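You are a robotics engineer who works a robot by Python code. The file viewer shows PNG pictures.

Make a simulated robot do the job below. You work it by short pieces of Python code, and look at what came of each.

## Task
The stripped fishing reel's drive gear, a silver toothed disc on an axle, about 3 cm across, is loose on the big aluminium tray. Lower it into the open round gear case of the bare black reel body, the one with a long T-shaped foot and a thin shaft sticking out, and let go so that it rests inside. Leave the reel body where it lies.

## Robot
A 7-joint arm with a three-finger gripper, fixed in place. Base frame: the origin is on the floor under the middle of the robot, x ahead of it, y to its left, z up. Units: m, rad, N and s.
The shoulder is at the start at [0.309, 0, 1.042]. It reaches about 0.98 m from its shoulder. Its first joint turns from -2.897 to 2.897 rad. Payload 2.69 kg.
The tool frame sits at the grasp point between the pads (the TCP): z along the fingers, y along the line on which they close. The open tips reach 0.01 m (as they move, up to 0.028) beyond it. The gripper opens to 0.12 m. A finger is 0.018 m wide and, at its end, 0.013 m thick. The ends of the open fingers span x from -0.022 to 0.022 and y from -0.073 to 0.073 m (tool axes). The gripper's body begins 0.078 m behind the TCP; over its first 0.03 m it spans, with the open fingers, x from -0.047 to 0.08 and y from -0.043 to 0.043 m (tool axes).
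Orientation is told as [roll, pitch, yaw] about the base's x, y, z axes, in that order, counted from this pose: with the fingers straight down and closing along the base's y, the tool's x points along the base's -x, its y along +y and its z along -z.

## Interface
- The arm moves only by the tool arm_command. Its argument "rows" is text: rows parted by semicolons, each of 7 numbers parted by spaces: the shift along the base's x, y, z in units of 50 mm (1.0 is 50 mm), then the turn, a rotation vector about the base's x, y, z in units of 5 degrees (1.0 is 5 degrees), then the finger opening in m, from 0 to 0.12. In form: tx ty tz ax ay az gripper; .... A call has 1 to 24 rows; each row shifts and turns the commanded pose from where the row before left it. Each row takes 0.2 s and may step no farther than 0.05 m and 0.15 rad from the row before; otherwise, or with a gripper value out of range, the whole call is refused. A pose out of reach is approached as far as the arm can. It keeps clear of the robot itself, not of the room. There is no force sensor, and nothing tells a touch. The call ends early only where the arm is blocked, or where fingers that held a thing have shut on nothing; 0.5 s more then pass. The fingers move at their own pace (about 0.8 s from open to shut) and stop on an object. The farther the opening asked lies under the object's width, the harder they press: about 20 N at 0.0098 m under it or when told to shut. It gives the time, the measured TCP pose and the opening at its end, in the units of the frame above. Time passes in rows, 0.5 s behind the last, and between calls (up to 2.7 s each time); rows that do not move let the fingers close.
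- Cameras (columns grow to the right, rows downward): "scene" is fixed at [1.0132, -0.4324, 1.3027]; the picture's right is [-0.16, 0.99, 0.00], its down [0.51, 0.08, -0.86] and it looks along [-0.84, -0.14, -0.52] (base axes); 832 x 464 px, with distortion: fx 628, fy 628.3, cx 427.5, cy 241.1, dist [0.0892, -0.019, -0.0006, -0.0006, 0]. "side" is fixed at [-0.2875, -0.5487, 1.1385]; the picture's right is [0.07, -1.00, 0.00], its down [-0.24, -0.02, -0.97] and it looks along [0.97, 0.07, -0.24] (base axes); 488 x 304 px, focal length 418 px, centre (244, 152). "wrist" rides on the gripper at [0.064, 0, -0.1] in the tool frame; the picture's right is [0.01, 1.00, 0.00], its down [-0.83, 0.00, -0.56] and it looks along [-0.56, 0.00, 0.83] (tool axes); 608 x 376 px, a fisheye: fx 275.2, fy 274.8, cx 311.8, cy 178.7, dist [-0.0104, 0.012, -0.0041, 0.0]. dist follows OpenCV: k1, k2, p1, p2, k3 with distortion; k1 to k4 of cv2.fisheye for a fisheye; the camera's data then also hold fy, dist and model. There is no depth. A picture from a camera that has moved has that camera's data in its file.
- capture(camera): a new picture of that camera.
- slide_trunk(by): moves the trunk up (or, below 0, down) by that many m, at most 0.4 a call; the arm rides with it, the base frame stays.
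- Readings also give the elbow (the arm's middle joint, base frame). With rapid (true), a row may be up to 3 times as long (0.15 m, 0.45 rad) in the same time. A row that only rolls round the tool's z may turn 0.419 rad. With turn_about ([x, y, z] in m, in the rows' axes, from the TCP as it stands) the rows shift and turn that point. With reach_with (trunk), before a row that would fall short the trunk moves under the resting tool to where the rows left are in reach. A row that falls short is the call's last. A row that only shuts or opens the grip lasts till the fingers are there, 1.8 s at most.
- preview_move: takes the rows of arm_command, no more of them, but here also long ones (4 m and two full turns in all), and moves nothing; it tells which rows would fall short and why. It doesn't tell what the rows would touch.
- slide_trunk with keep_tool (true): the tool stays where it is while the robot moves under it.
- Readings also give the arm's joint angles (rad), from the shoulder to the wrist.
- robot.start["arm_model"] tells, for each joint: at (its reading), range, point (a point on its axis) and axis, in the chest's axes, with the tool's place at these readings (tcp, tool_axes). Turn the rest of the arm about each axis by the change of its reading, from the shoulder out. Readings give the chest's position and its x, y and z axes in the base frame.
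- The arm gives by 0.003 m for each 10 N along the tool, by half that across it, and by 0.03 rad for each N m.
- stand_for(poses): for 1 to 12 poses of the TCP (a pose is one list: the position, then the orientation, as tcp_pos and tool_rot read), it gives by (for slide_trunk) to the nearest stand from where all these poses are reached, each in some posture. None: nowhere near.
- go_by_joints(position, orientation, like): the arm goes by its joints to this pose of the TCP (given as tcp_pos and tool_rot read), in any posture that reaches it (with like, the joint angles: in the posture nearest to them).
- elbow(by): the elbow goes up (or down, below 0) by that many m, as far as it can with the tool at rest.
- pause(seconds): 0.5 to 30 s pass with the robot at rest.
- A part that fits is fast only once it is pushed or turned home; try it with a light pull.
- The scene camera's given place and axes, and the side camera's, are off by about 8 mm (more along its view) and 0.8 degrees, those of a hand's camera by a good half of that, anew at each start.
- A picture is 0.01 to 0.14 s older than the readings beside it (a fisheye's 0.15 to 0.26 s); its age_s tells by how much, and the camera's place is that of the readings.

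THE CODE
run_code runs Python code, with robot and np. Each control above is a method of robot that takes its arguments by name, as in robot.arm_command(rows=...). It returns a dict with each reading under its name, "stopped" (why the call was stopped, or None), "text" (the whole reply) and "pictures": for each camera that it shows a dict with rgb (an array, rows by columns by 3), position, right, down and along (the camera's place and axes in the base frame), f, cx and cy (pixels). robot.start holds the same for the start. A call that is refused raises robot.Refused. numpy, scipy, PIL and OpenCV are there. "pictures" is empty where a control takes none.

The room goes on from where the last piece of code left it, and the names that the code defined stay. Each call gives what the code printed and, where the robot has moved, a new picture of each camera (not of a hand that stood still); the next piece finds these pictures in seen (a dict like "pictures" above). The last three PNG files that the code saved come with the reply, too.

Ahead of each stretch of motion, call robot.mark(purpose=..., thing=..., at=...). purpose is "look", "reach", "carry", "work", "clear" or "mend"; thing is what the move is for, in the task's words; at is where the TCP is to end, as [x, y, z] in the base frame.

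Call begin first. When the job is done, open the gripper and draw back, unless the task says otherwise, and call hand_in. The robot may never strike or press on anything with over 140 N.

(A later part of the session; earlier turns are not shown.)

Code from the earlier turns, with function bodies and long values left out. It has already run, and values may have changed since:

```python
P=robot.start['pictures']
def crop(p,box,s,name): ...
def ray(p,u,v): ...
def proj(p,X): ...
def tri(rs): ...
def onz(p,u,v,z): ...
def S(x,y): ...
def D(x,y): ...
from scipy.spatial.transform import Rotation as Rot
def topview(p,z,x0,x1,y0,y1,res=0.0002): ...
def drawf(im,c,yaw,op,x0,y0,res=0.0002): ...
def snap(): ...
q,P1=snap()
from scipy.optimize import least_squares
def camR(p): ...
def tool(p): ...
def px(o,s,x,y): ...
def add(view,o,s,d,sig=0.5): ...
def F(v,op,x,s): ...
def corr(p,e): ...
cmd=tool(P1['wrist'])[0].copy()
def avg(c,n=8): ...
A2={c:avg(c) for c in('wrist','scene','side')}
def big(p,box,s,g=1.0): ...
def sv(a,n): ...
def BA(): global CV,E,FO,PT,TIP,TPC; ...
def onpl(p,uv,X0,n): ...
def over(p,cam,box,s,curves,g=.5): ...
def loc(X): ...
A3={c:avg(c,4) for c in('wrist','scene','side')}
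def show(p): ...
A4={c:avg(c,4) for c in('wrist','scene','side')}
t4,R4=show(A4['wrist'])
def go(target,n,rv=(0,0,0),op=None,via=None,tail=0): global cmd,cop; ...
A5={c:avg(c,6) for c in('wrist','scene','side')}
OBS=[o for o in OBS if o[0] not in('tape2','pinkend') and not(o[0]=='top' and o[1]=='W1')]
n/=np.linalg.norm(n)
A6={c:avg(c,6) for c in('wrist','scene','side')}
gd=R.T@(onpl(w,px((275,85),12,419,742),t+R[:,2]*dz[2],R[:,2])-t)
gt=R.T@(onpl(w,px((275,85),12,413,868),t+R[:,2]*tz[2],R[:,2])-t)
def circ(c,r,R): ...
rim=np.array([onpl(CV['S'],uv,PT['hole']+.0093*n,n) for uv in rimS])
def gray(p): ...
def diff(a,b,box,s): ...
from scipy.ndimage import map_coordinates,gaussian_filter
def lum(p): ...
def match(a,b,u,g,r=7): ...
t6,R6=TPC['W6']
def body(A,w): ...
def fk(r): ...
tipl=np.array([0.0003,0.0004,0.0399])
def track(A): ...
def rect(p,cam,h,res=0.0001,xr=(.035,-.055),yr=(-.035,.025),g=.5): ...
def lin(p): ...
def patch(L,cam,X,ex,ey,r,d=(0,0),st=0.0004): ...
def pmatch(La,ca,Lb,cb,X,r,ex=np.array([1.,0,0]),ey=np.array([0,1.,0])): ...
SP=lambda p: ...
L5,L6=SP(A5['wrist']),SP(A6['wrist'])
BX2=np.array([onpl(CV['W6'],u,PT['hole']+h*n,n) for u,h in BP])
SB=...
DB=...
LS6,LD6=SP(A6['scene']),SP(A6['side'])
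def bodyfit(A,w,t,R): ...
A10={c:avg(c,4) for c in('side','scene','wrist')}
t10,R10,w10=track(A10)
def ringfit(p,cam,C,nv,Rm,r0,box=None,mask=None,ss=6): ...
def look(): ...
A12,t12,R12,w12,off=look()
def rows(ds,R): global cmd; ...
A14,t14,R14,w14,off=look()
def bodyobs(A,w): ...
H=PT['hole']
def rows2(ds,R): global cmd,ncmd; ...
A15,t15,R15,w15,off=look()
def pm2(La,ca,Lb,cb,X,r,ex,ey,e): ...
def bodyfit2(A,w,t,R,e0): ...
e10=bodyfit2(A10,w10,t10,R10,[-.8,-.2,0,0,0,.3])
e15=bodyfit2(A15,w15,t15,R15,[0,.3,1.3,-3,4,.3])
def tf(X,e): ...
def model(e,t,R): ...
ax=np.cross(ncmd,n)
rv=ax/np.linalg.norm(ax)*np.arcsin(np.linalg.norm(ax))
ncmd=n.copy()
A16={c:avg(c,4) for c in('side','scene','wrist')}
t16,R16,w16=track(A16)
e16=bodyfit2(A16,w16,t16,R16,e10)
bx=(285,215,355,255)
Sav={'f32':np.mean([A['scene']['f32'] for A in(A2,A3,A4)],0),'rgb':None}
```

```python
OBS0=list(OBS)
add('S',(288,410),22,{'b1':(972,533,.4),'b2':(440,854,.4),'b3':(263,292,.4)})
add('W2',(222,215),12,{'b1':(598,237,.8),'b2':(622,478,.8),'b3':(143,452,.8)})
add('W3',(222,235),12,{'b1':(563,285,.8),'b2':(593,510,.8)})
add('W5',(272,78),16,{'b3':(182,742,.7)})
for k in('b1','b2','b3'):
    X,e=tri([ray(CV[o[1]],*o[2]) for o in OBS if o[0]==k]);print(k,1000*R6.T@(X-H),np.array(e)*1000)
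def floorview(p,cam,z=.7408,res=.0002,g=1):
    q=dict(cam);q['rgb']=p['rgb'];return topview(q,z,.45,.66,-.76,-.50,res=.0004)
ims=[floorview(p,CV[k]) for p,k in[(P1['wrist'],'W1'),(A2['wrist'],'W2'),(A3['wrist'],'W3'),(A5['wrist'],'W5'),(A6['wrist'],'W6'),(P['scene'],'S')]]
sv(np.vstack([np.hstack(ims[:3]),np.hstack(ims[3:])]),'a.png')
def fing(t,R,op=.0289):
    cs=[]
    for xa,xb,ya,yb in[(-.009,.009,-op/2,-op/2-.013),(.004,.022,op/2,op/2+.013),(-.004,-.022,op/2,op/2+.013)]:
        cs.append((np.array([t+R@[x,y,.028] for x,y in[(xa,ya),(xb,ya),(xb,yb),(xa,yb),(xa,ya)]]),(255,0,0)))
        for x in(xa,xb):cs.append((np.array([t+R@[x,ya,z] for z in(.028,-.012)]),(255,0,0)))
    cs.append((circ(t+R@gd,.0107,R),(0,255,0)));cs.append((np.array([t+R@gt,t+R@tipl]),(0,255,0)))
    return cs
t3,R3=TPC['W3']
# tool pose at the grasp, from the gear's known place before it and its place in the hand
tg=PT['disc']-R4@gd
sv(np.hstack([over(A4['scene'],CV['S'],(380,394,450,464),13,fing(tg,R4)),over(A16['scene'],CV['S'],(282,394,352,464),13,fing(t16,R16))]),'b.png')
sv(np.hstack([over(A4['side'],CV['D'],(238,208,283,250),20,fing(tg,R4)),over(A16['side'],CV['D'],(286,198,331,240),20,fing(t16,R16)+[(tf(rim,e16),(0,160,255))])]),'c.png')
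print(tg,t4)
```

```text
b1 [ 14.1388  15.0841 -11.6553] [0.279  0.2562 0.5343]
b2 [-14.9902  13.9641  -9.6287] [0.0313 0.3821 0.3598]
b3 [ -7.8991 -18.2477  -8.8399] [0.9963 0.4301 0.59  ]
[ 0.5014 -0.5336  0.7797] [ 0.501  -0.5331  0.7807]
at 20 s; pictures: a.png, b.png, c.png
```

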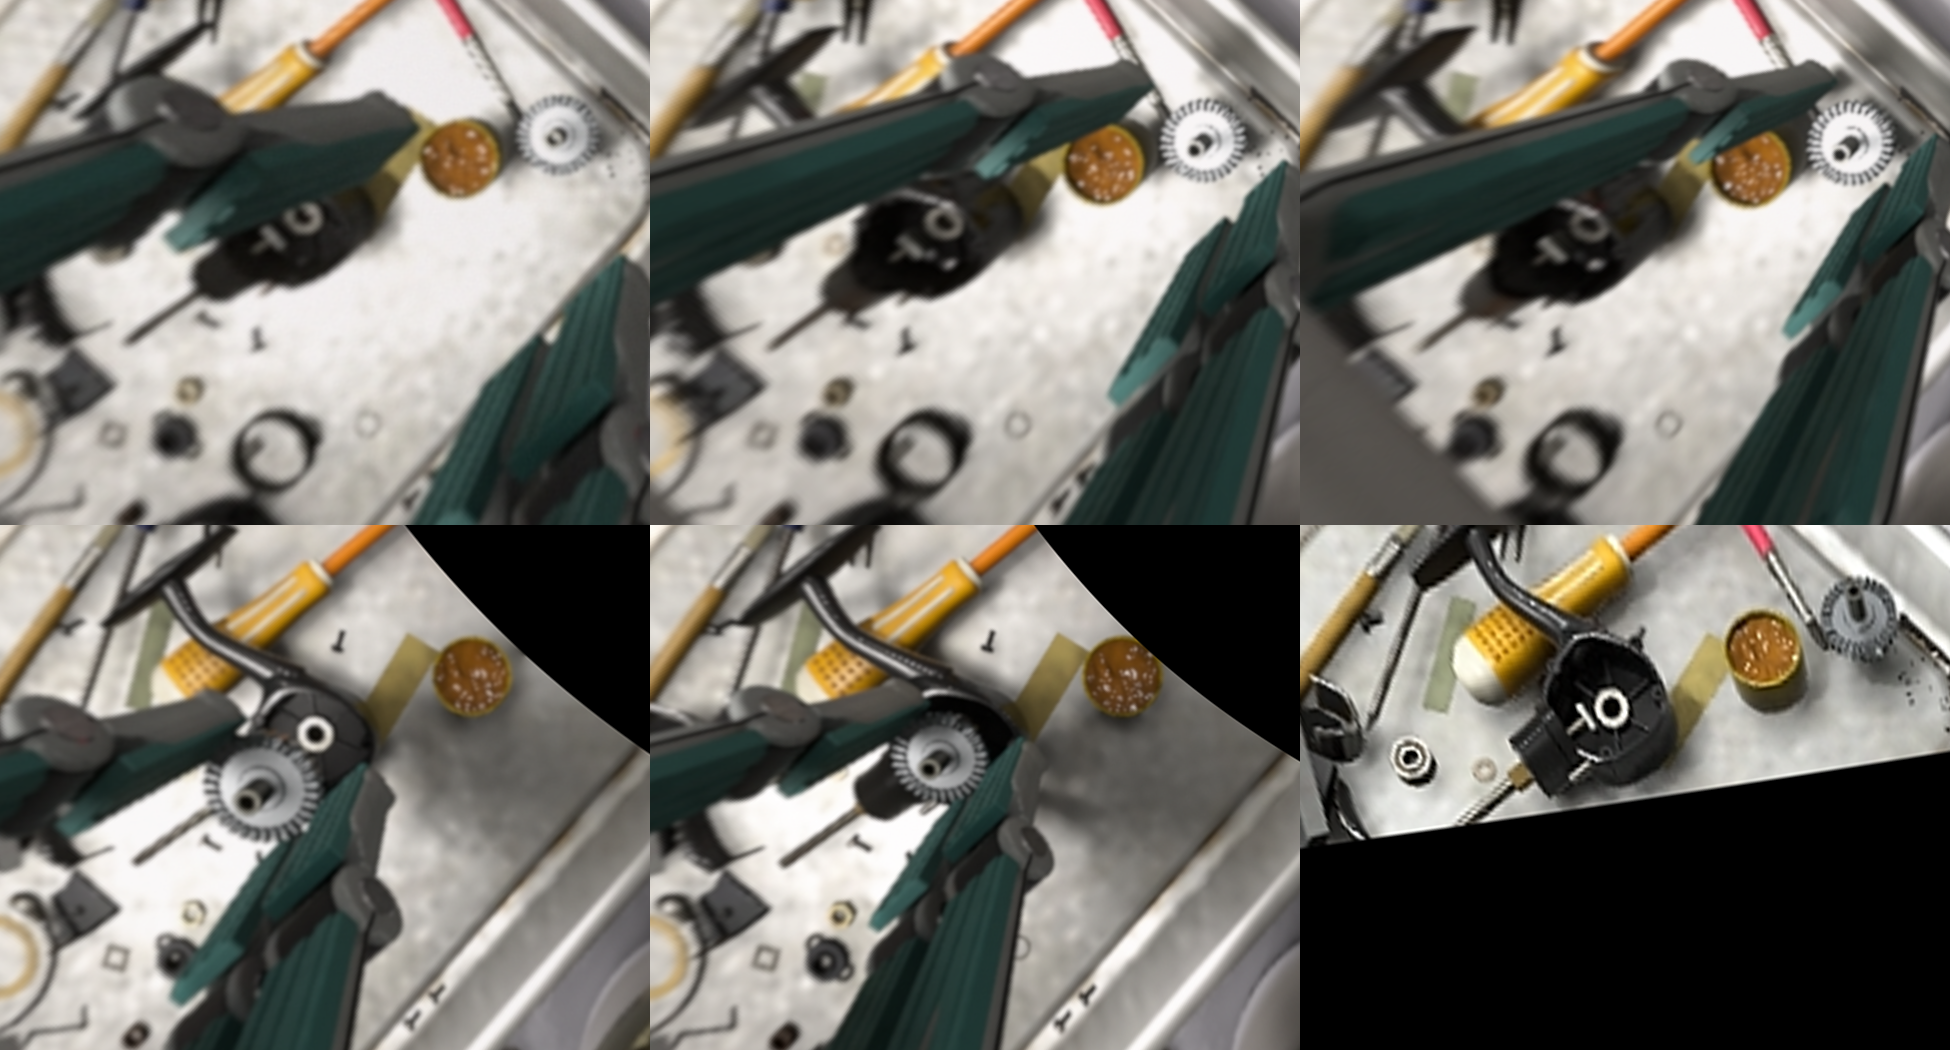

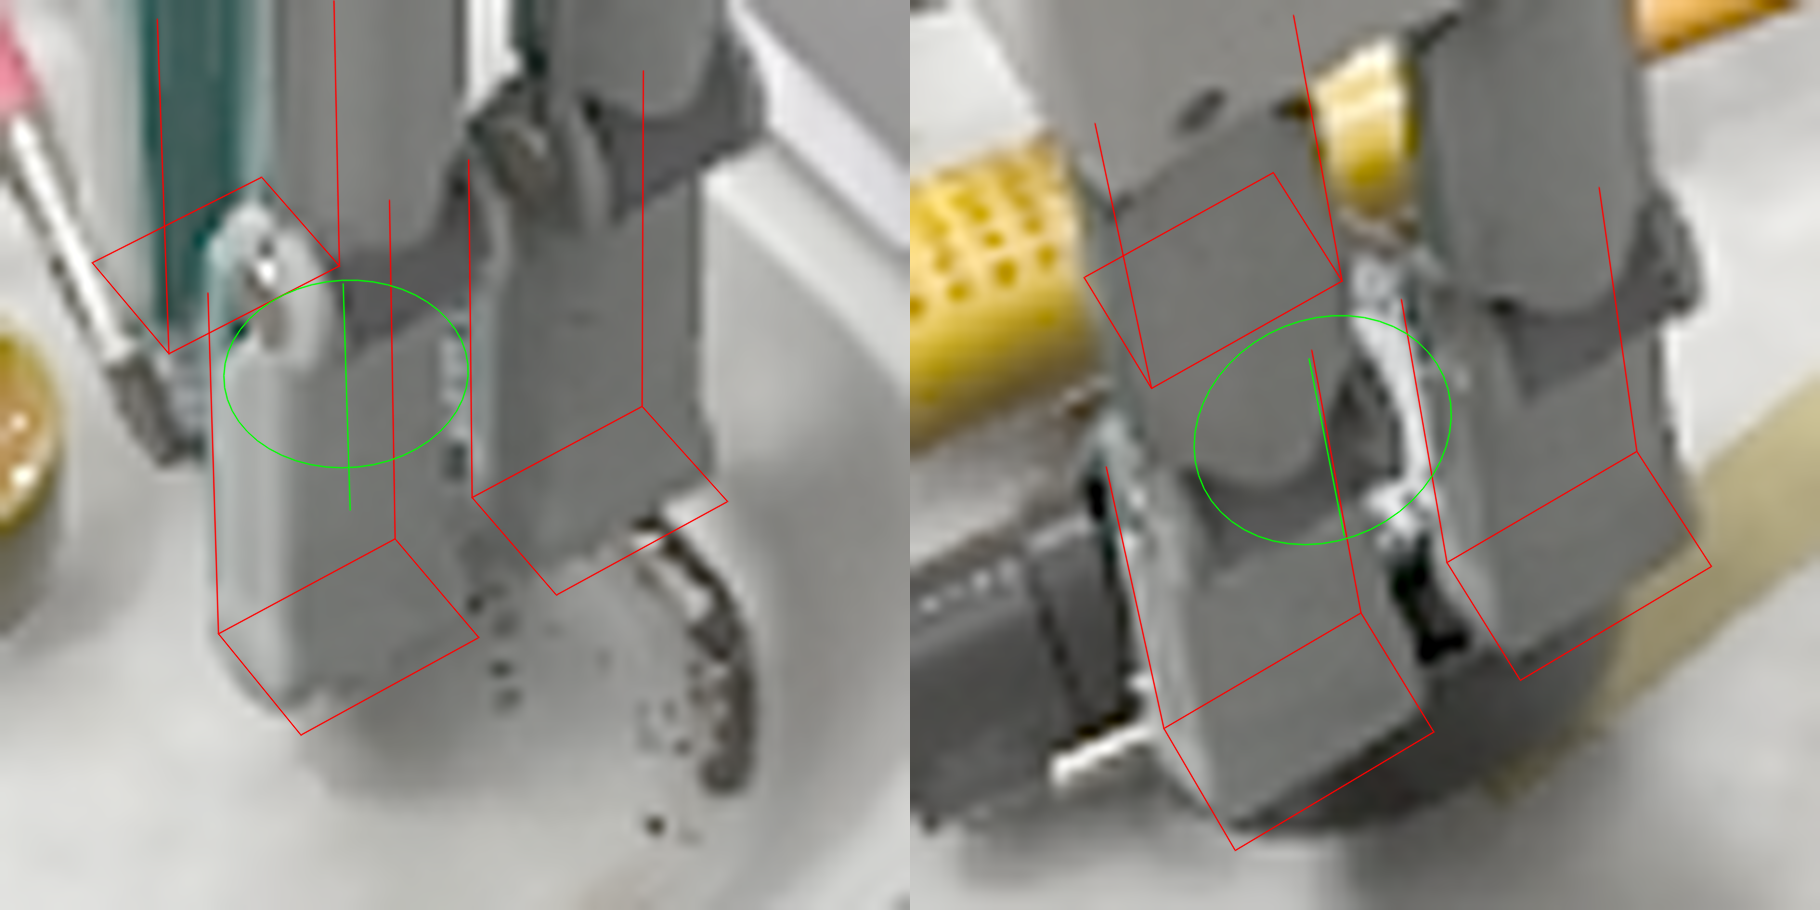

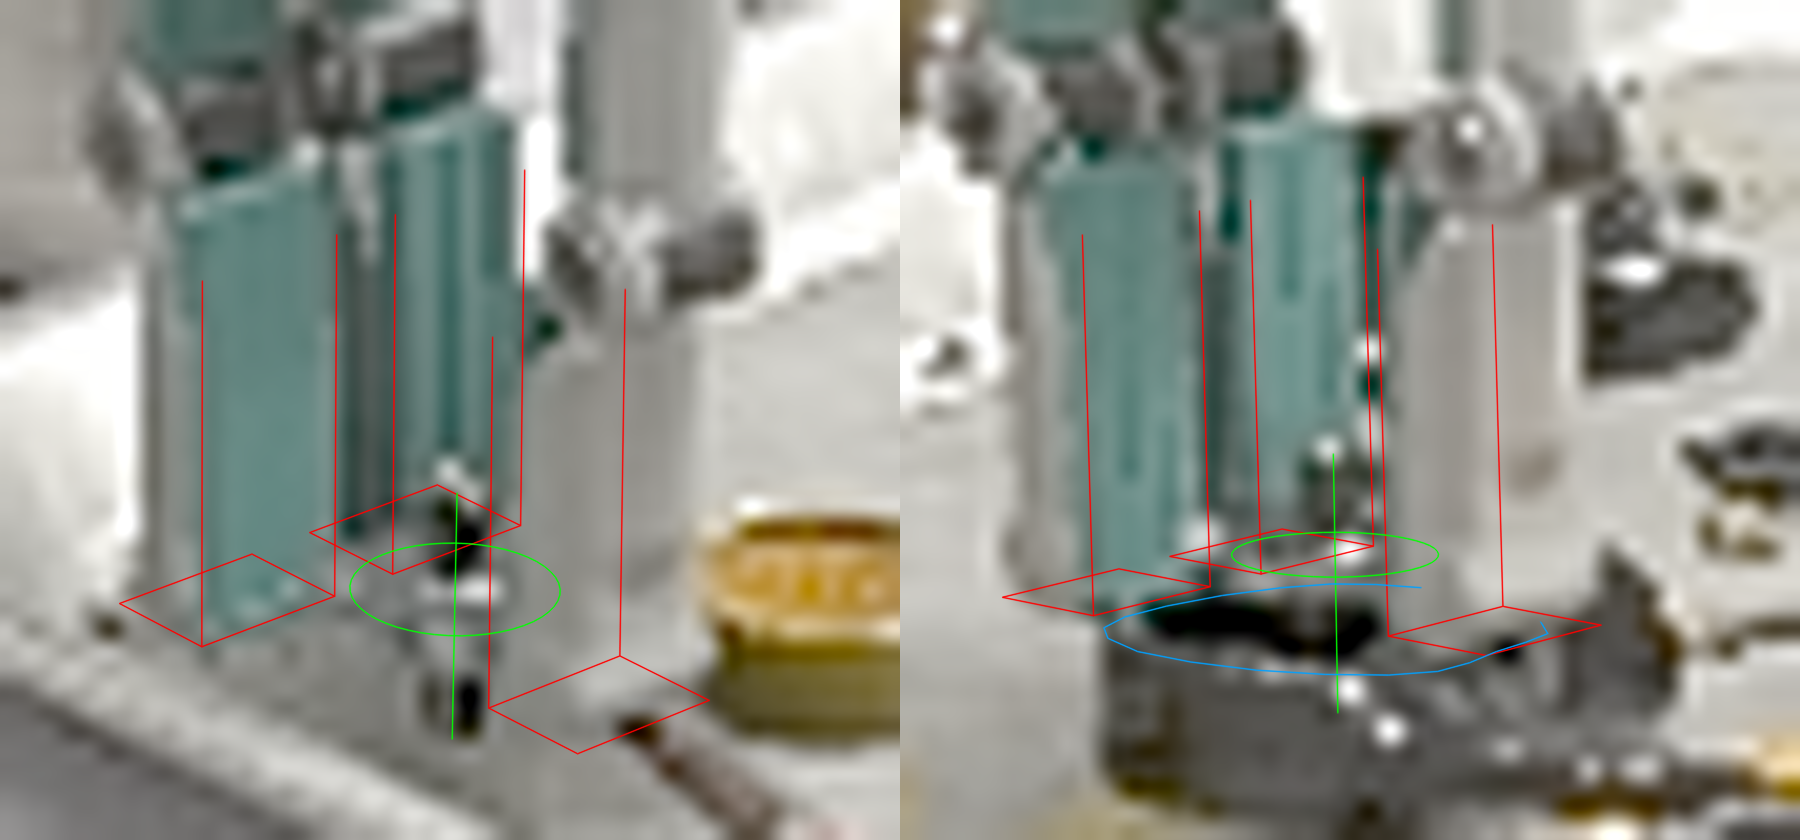

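```python
def look(e0):
    A={c:avg(c,4) for c in('side','scene','wrist')}
    t,R,w=track(A);e=bodyfit2(A,w,t,R,e0)
    print('gear in hand',match(A6['wrist'],A['wrist'],(309,157),(309,157),5))
    bx=(230,365,400,464)
    sv(np.hstack([big(A['scene'],bx,4,.7),diff(A16['scene'],A['scene'],bx,4)]),'a.png')
    bx=(285,215,355,255)
    sv(np.hstack([big(A['side'],bx,10,.6),diff(A16['side'],A['side'],bx,10)]),'b.png')
    return A,t,R,w,e
robot.mark(purpose="carry",thing="drive gear",at=[0.5398,-0.6281,0.793])
r17=go(cmd+R16@np.array([0.00097,0.00055,0.0]),1)
robot.pause(seconds=0.6)
A17,t17,R17,w17,e17=look(e16)
```

```text
time_s: 20.3
tcp_pos: [0.5405, -0.6258, 0.7937]
tool_rot: [-0.186, 0.112, -0.811]
opening: 0.0289
joint angles: [0.958, 1.121, -0.389, 1.079, 0.162, 1.023, -0.429]
elbow: [0.5102, -0.3086, 1.1811]
joints allow a turn about the tool's z of: [3.84, -2.967]
trunk travel left (down, up): [-0.338, 0.248]
chest position: [0.3113, -0.0001, 1.0408]
chest axes: [[1.0, 0.0, -0.001], [0.0, 1.0, 0.0011], [0.001, -0.0011, 1.0]]
corr [-0.0017 -0.0003  0.002   0.      0.0028 -0.0014] 
res [ 0.25  0.08  0.13  0.3  12.16  5.21  0.06  0.06  0.05  0.15  0.03  0.1
  0.22]
tool [ 0.5396 -0.6279  0.7919] cmd [ 0.5398 -0.6281  0.7931] hole - axle end (tool axes, mm) [-2.1412  0.2221  0.1272]
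body [-1.4871  0.8387 -0.1685 -0.7498 -0.4536 -0.7582] [1.  0.3 0.5 0.8 1.2 1.2 0.6 0.5 0.3 0.2 1.  0.4 0.3 0.6 0.6 1.4 0.7] 
 off [-0.5372 -0.2072  0.5589] case axis in tool [ 0.0116  0.0019 -0.9999]
gear in hand (array([309.0051, 157.0023]), np.float64(0.017190220860350602))
at 21 s; pictures: scene, wrist, side, a.png, b.png
```

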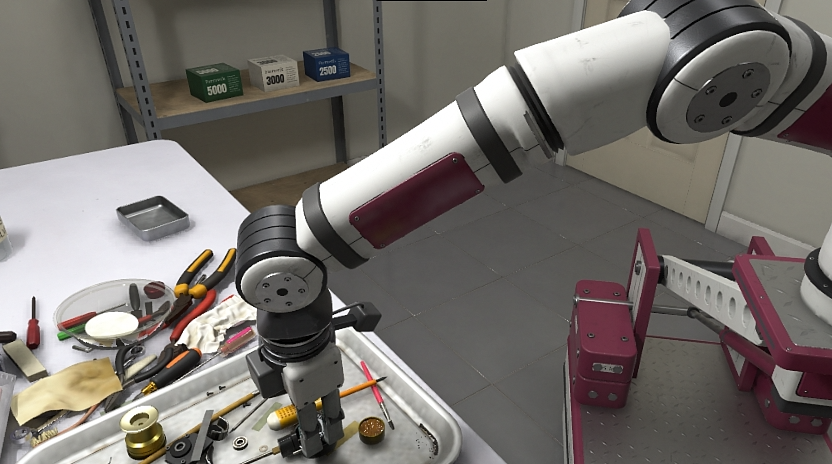

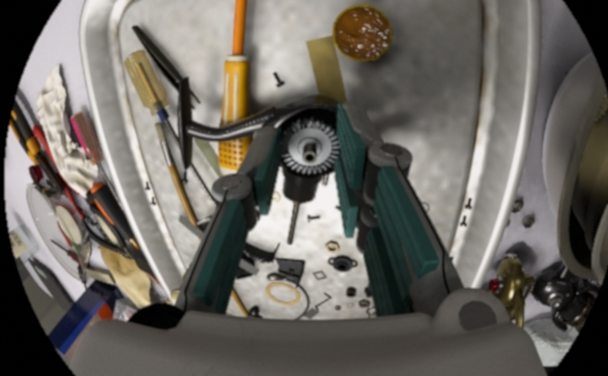

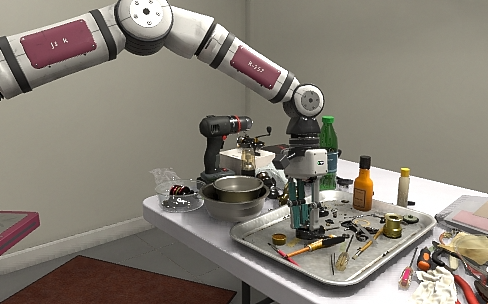

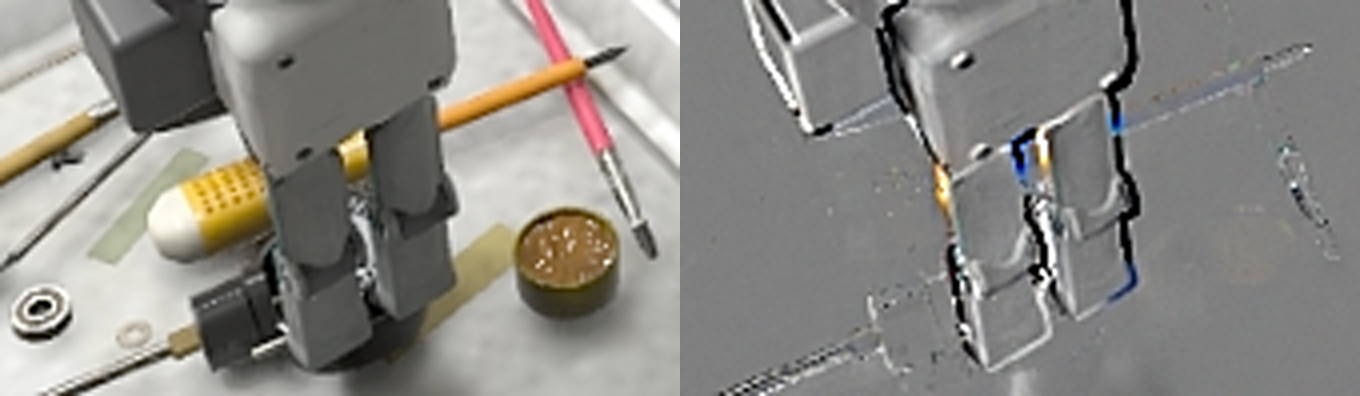

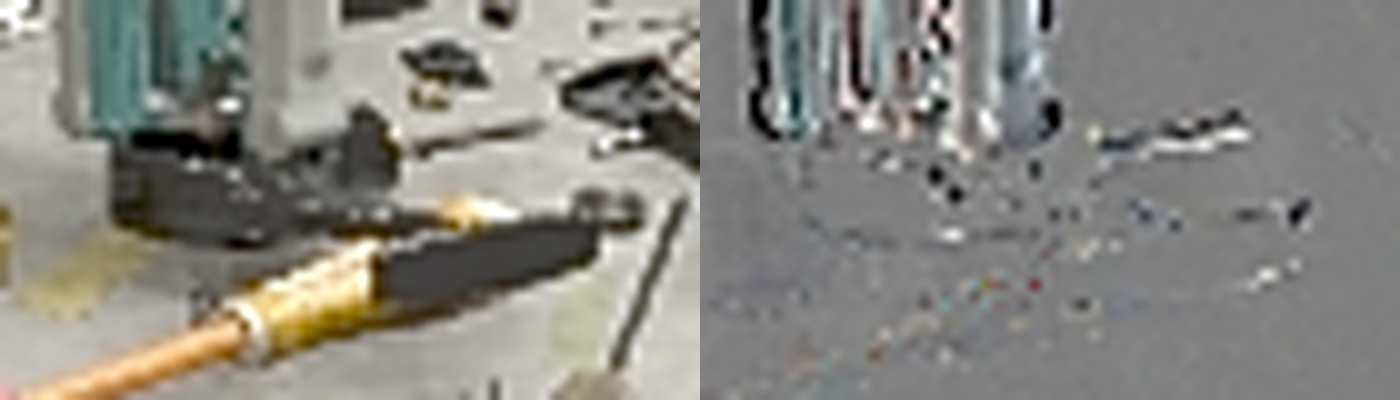

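```python
good=[0,1,2,3,8,9,10,11,13,14,16]
r18=rows([(0.05,-0.35,-1.2),(0,0,1.35)],R17)
robot.pause(seconds=0.5)
A18,t18,R18,w18,e18=look(e16)
```

```text
time_s: 21.6
tcp_pos: [0.5395, -0.6278, 0.793]
tool_rot: [-0.186, 0.112, -0.811]
opening: 0.0289
joint angles: [0.96, 1.122, -0.389, 1.073, 0.161, 1.026, -0.429]
elbow: [0.5071, -0.3123, 1.1816]
joints allow a turn about the tool's z of: [3.84, -2.967]
trunk travel left (down, up): [-0.338, 0.248]
chest position: [0.3113, -0.0001, 1.0408]
chest axes: [[1.0, 0.0, -0.001], [0.0, 1.0, 0.0011], [0.001, -0.0011, 1.0]]
corr [-0.0005  0.0003  0.0029 -0.0023 -0.0001 -0.001 ] 
res [0.21 0.06 0.04 0.21 0.23 0.05 0.02 0.17 0.02 0.11 0.24]
tool [ 0.5396 -0.6287  0.7922] cmd [ 0.5395 -0.6283  0.793 ] hole - axle end (tool axes, mm) [-1.5397  0.8357  0.3749]
body [-1.4318  0.7803 -0.2524 -0.4584 -0.3966 -0.9182] [0.7 1.5 0.5 1.5 0.2 0.7 0.1 0.2 0.7 0.2 0.3 0.1 0.3 0.3 0.2 1.8 0.5] 
 off [-0.024   0.4208  0.8777] case axis in tool [ 0.0049 -0.0036 -1.    ]
gear in hand (array([308.9753, 156.9905]), np.float64(0.016331468730235332))
at 22 s; pictures: scene, wrist, side, a.png, b.png
```

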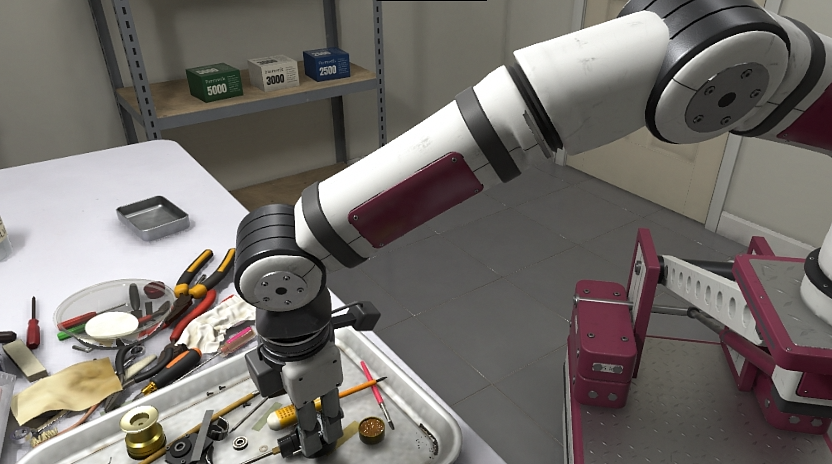

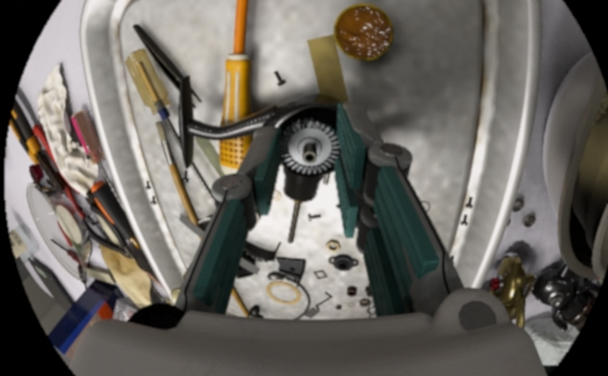

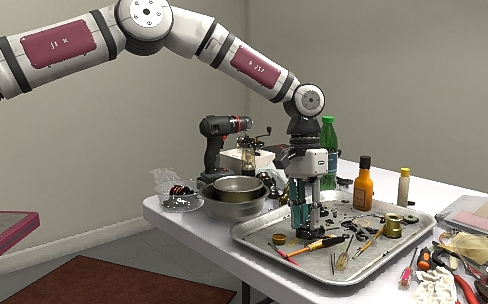

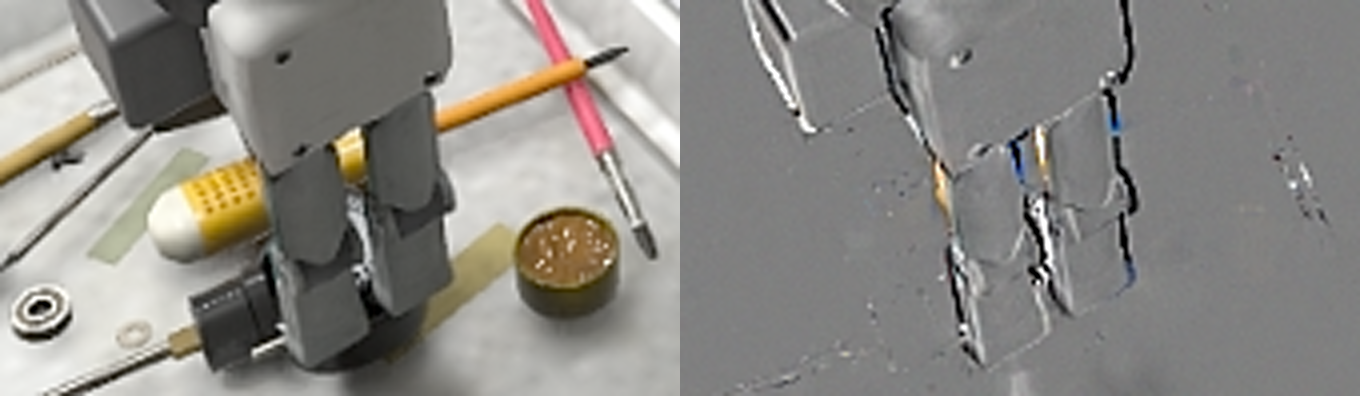

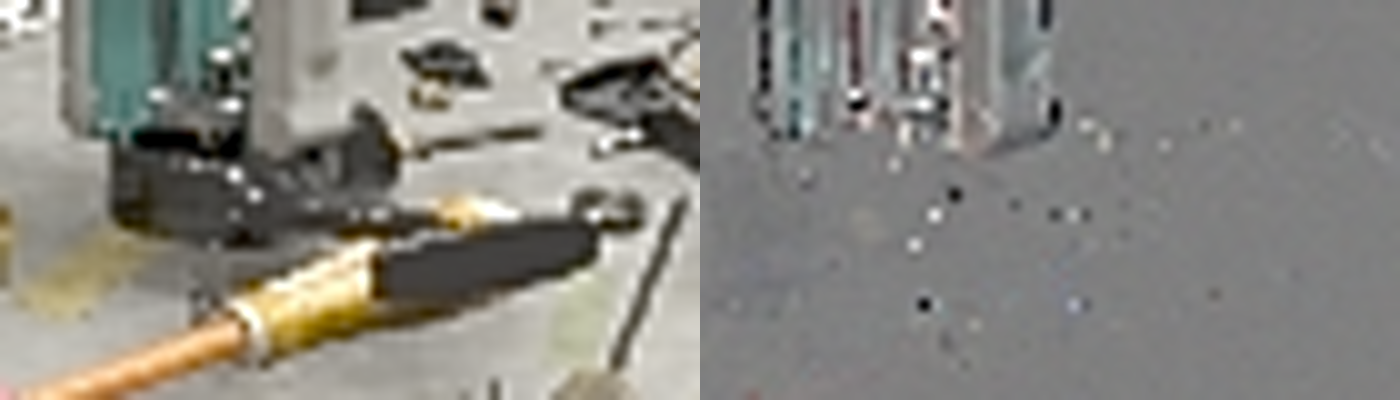

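```python
robot.mark(purpose="clear",thing="drive gear",at=[float(x) for x in cmd])
cop=0.0315
r19=robot.arm_command(rows="0 0 0 0 0 0 0.0315");print(r19['text'])
robot.pause(seconds=0.5)
A19,t19,R19,w19,e19=look(e18)
sv(np.hstack([big(A18['wrist'],(265,90,355,190),9,.5),big(A19['wrist'],(265,90,355,190),9,.5)]),'c.png')
```

```text
time_s: 22.8
tcp_pos: [0.5391, -0.6284, 0.7939]
tool_rot: [-0.186, 0.113, -0.811]
opening: 0.0312
joint angles: [0.96, 1.124, -0.389, 1.073, 0.161, 1.028, -0.429]
elbow: [0.5068, -0.3109, 1.1773]
joints allow a turn about the tool's z of: [3.84, -2.967]
trunk travel left (down, up): [-0.338, 0.248]
chest position: [0.3113, -0.0001, 1.0408]
chest axes: [[1.0, 0.0, -0.001], [0.0, 1.0, 0.0011], [0.001, -0.0011, 1.0]]
corr [-0.0005  0.0002  0.0029 -0.0027 -0.0003 -0.001 ] 
res [0.14 0.07 0.02 0.16 0.34 0.04 0.04 0.18 0.03 0.08 0.16]
tool [ 0.5393 -0.6286  0.792 ] cmd [ 0.5395 -0.6283  0.793 ] hole - axle end (tool axes, mm) [-1.8403  1.0466  0.1375]
body [-1.5458  0.7578 -0.1818 -0.5592 -0.4065 -0.8969] [0.6 0.9 0.9 0.4 0.6 0.7 0.3 1.1 0.4 0.2 0.6 0.5 0.2 0.6 0.4 1.5 0.5] 
 off [-0.2553  0.5241  0.5976] case axis in tool [ 0.0073 -0.0027 -1.    ]
gear in hand (array([308.7058, 159.8234]), np.float64(0.338222166732374))
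at 23 s; pictures: scene, wrist, side, a.png, b.png, c.png
```

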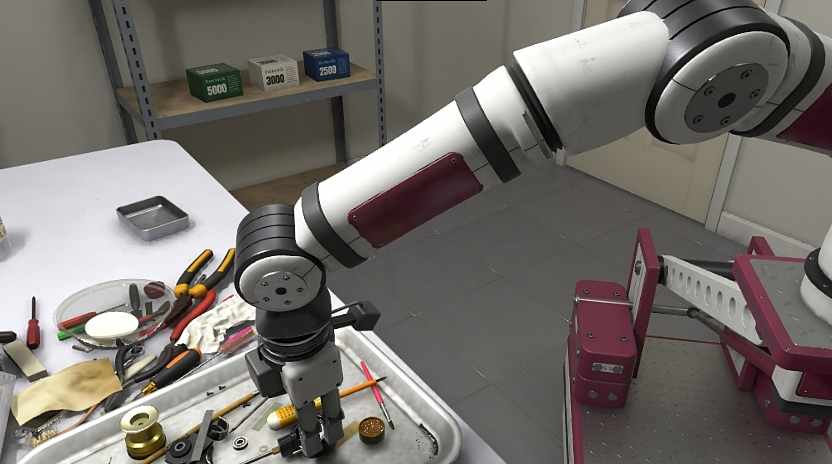

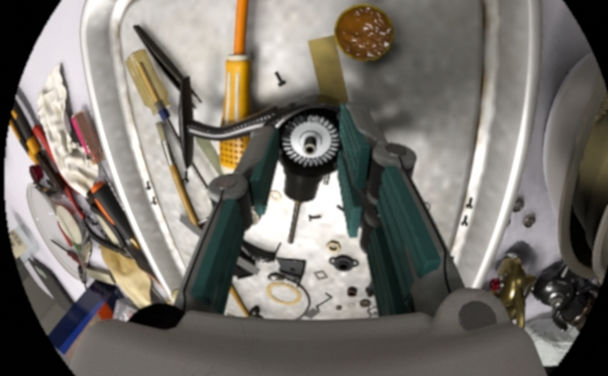

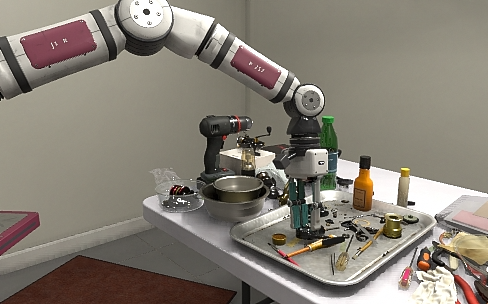

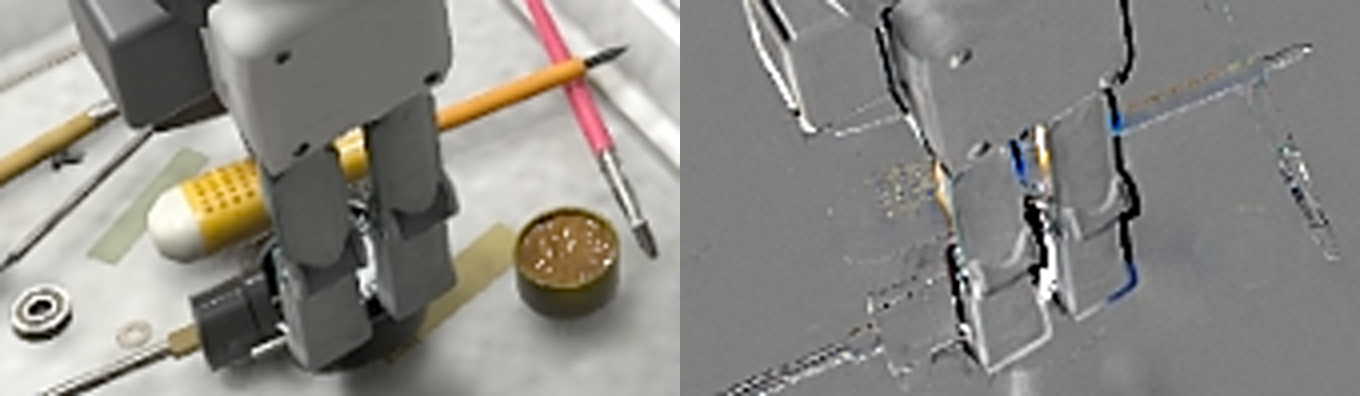

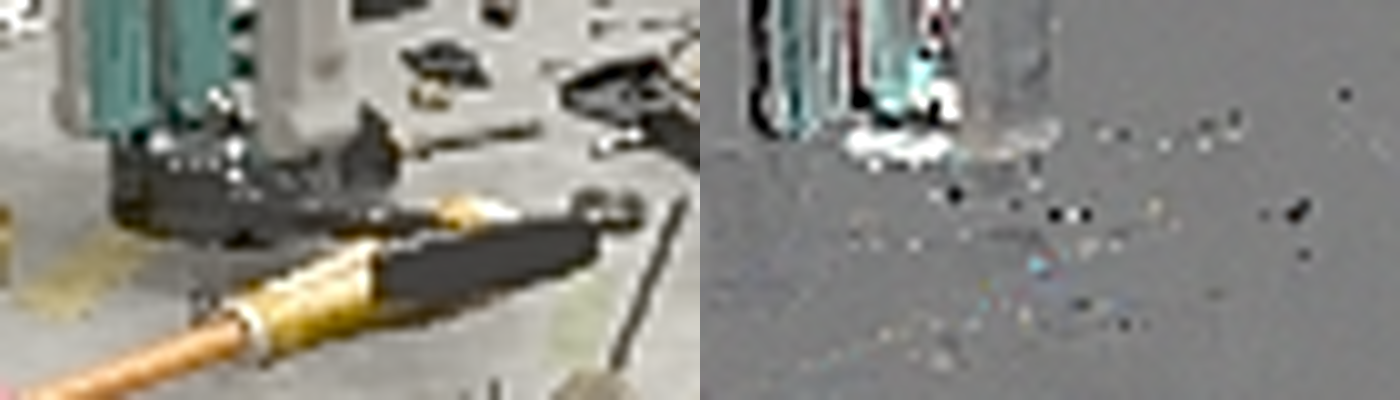

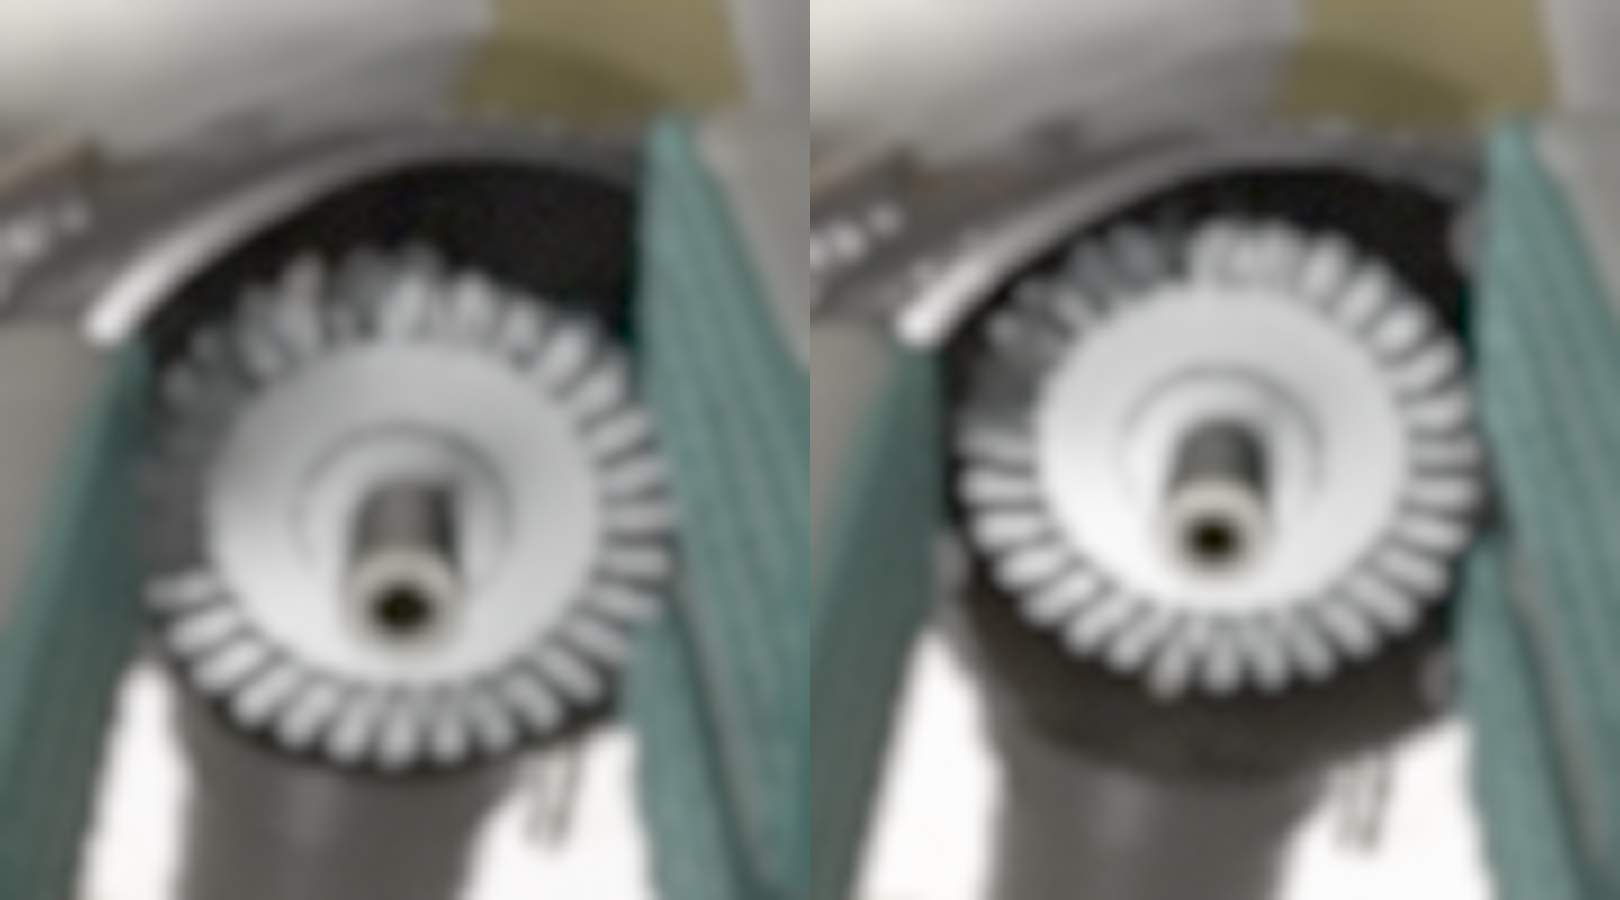

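```python
T=cmd+n*0.05+np.array([0,0,0.07])
robot.mark(purpose="clear",thing="drive gear",at=[float(x) for x in T])
ds=[n*0.008,n*0.017,n*0.025,np.array([0,0,.03]),np.array([0,0,.025]),np.array([0,0,.015])]
ops=[0.0315,0.036,0.055,0.08,0.105,0.12]
r20=robot.arm_command(rows='; '.join(' '.join(f"{x:.4f}" for x in d/.05)+f" 0 0 0 {o}" for d,o in zip(ds,ops)));print(r20['text']);cmd=T
A20={c:avg(c,3) for c in('side','scene','wrist')}
bx=(230,365,400,464)
sv(np.vstack([big(P['scene'],bx,7,.7),big(A20['scene'],bx,7,.7)]),'a.png')
bx=(270,205,365,265)
sv(np.vstack([big(P['side'],bx,11,.7),big(A20['side'],bx,11,.7)]),'b.png')
sv(big(A20['wrist'],(240,40,380,170),8,.6),'c.png')
```

```text
time_s: 24.9
tcp_pos: [0.551, -0.6253, 0.9144]
tool_rot: [-0.182, 0.109, -0.811]
opening: 0.1196
joint angles: [0.948, 0.977, -0.405, 1.002, 0.131, 1.239, -0.433]
elbow: [0.4979, -0.2872, 1.2307]
joints allow a turn about the tool's z of: [3.84, -2.967]
trunk travel left (down, up): [-0.338, 0.248]
chest position: [0.3113, 0.0, 1.0408]
chest axes: [[1.0, 0.0, -0.001], [0.0, 1.0, 0.001], [0.001, -0.001, 1.0]]
at 25 s; pictures: scene, wrist, side, a.png, b.png, c.png
```

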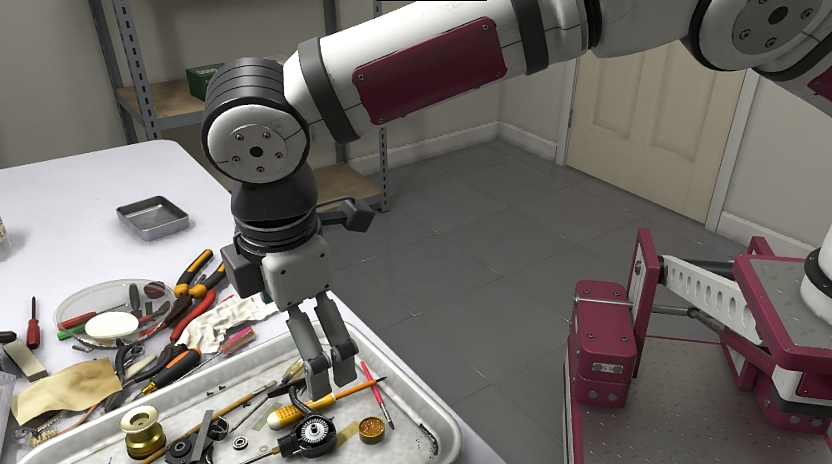

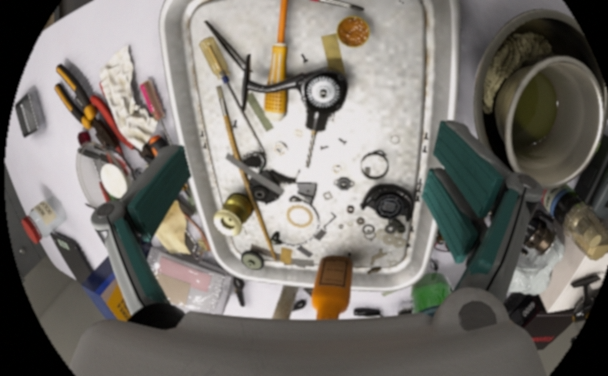

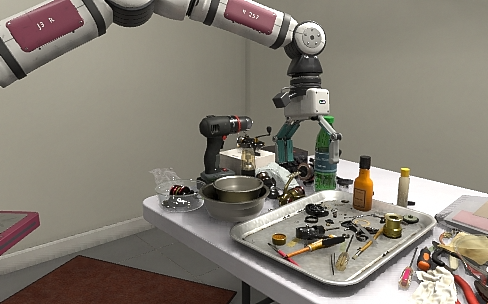

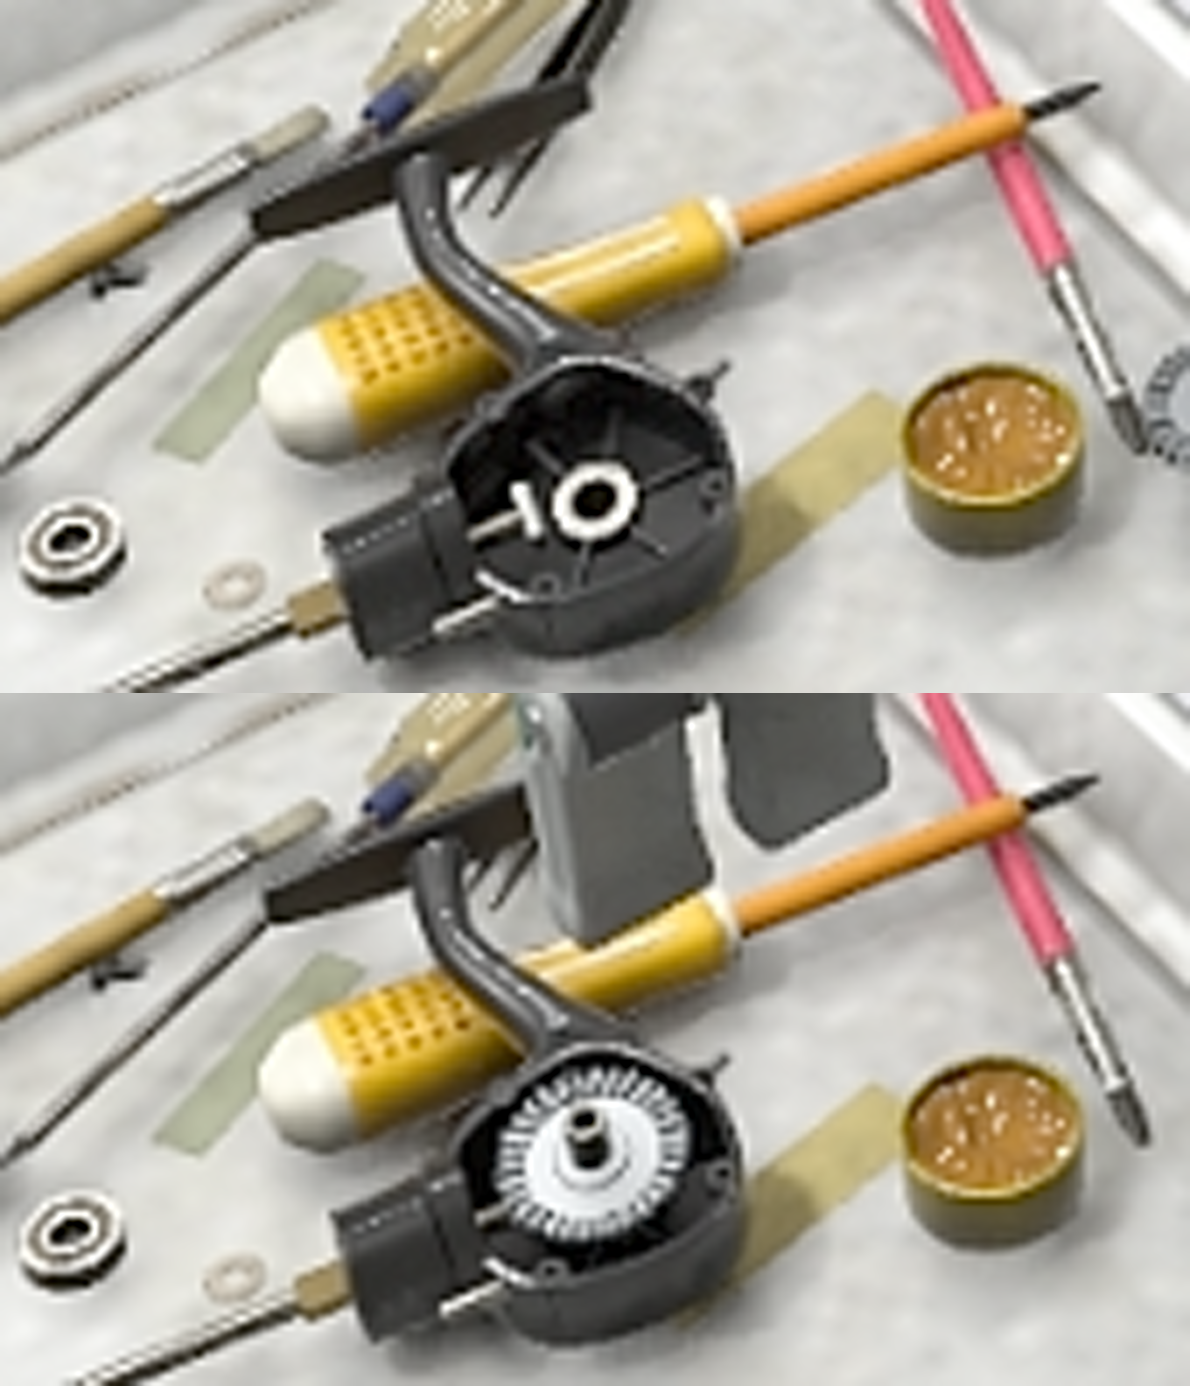

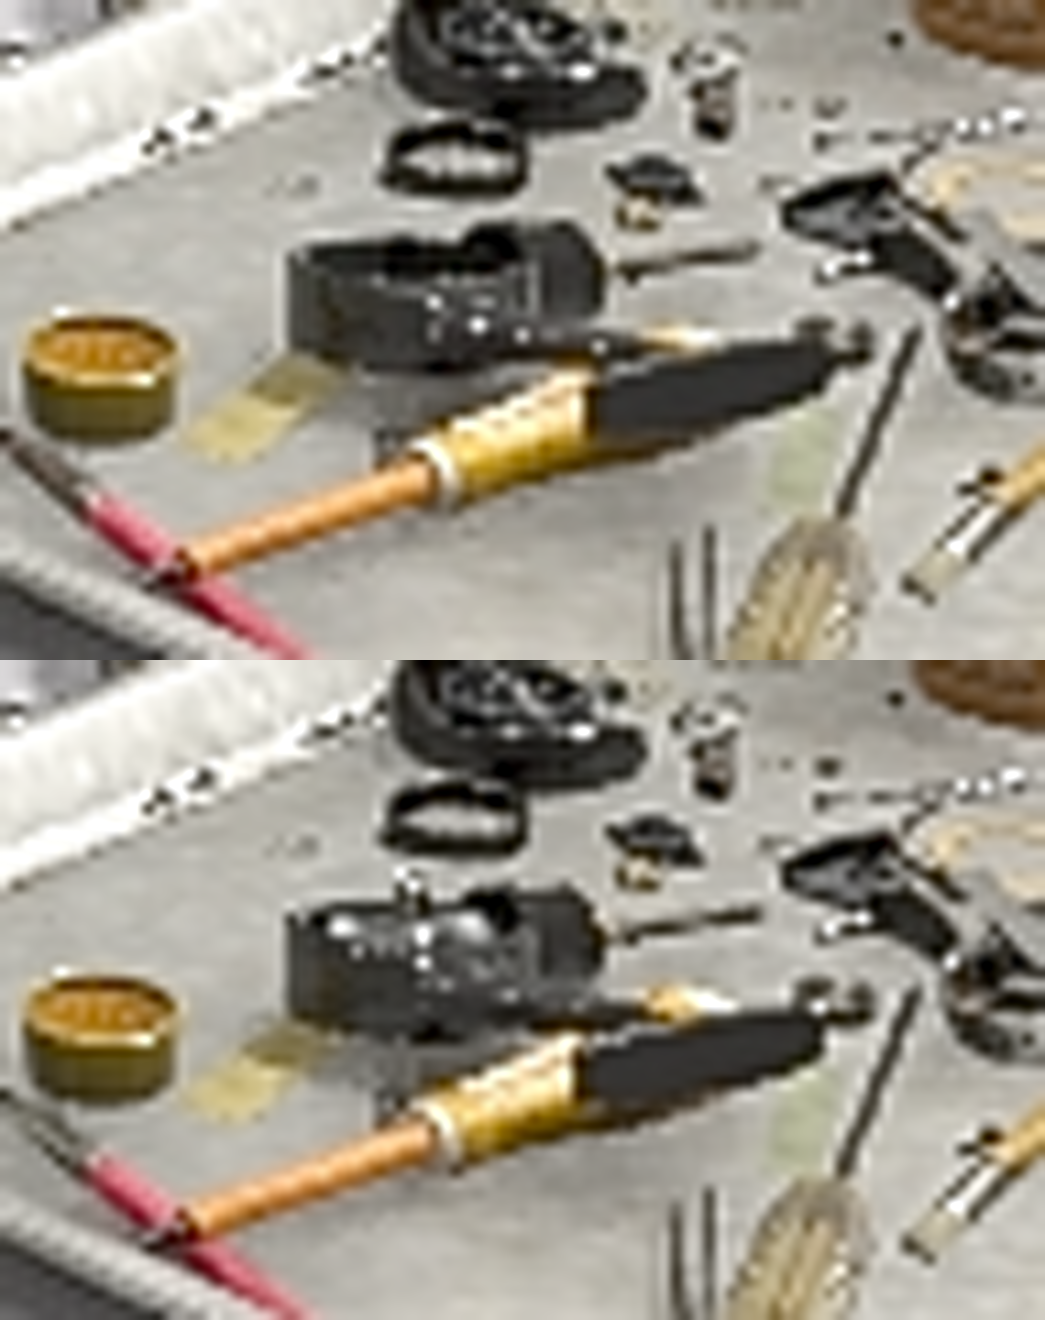

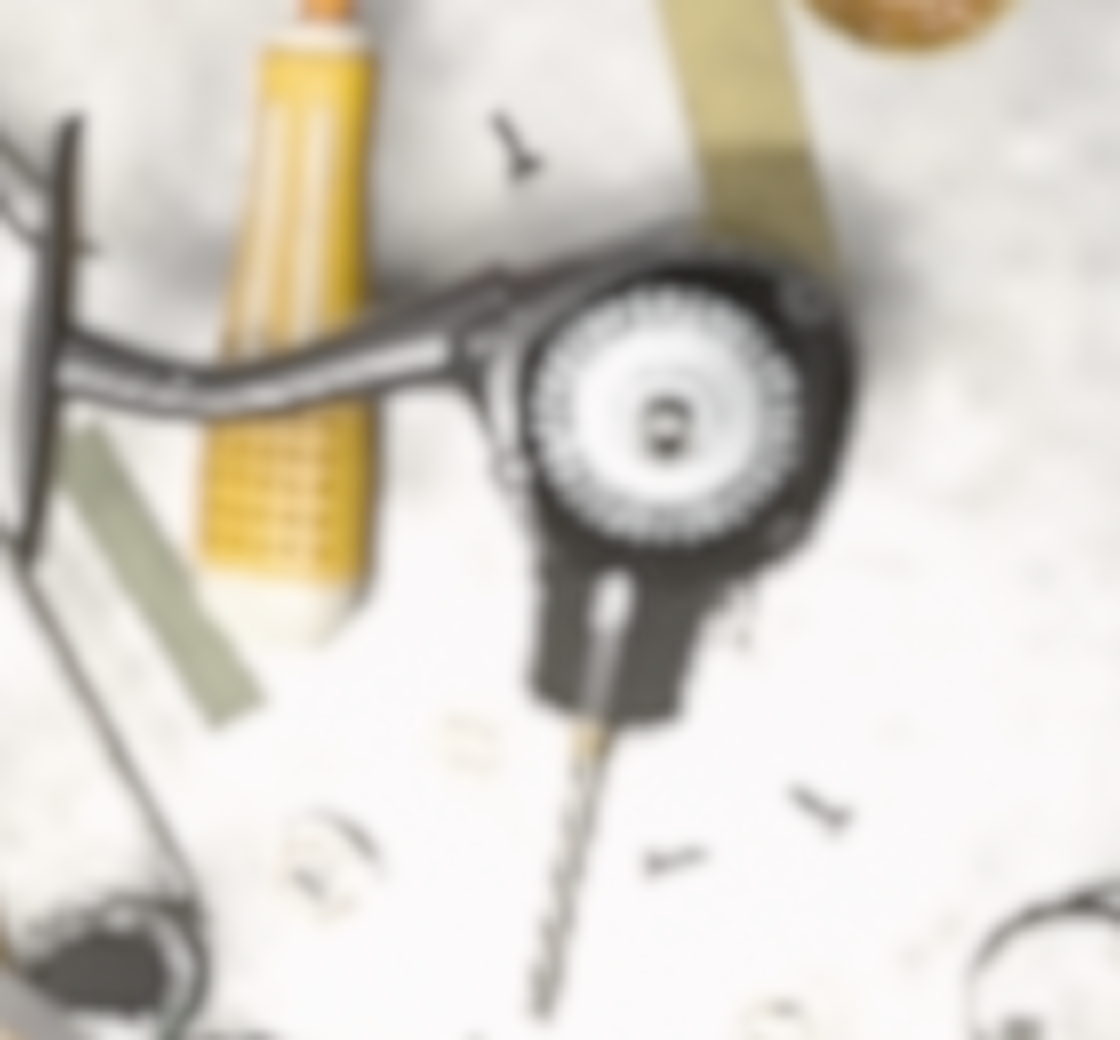

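Request:
hand_in()

```text
Handed in.
```

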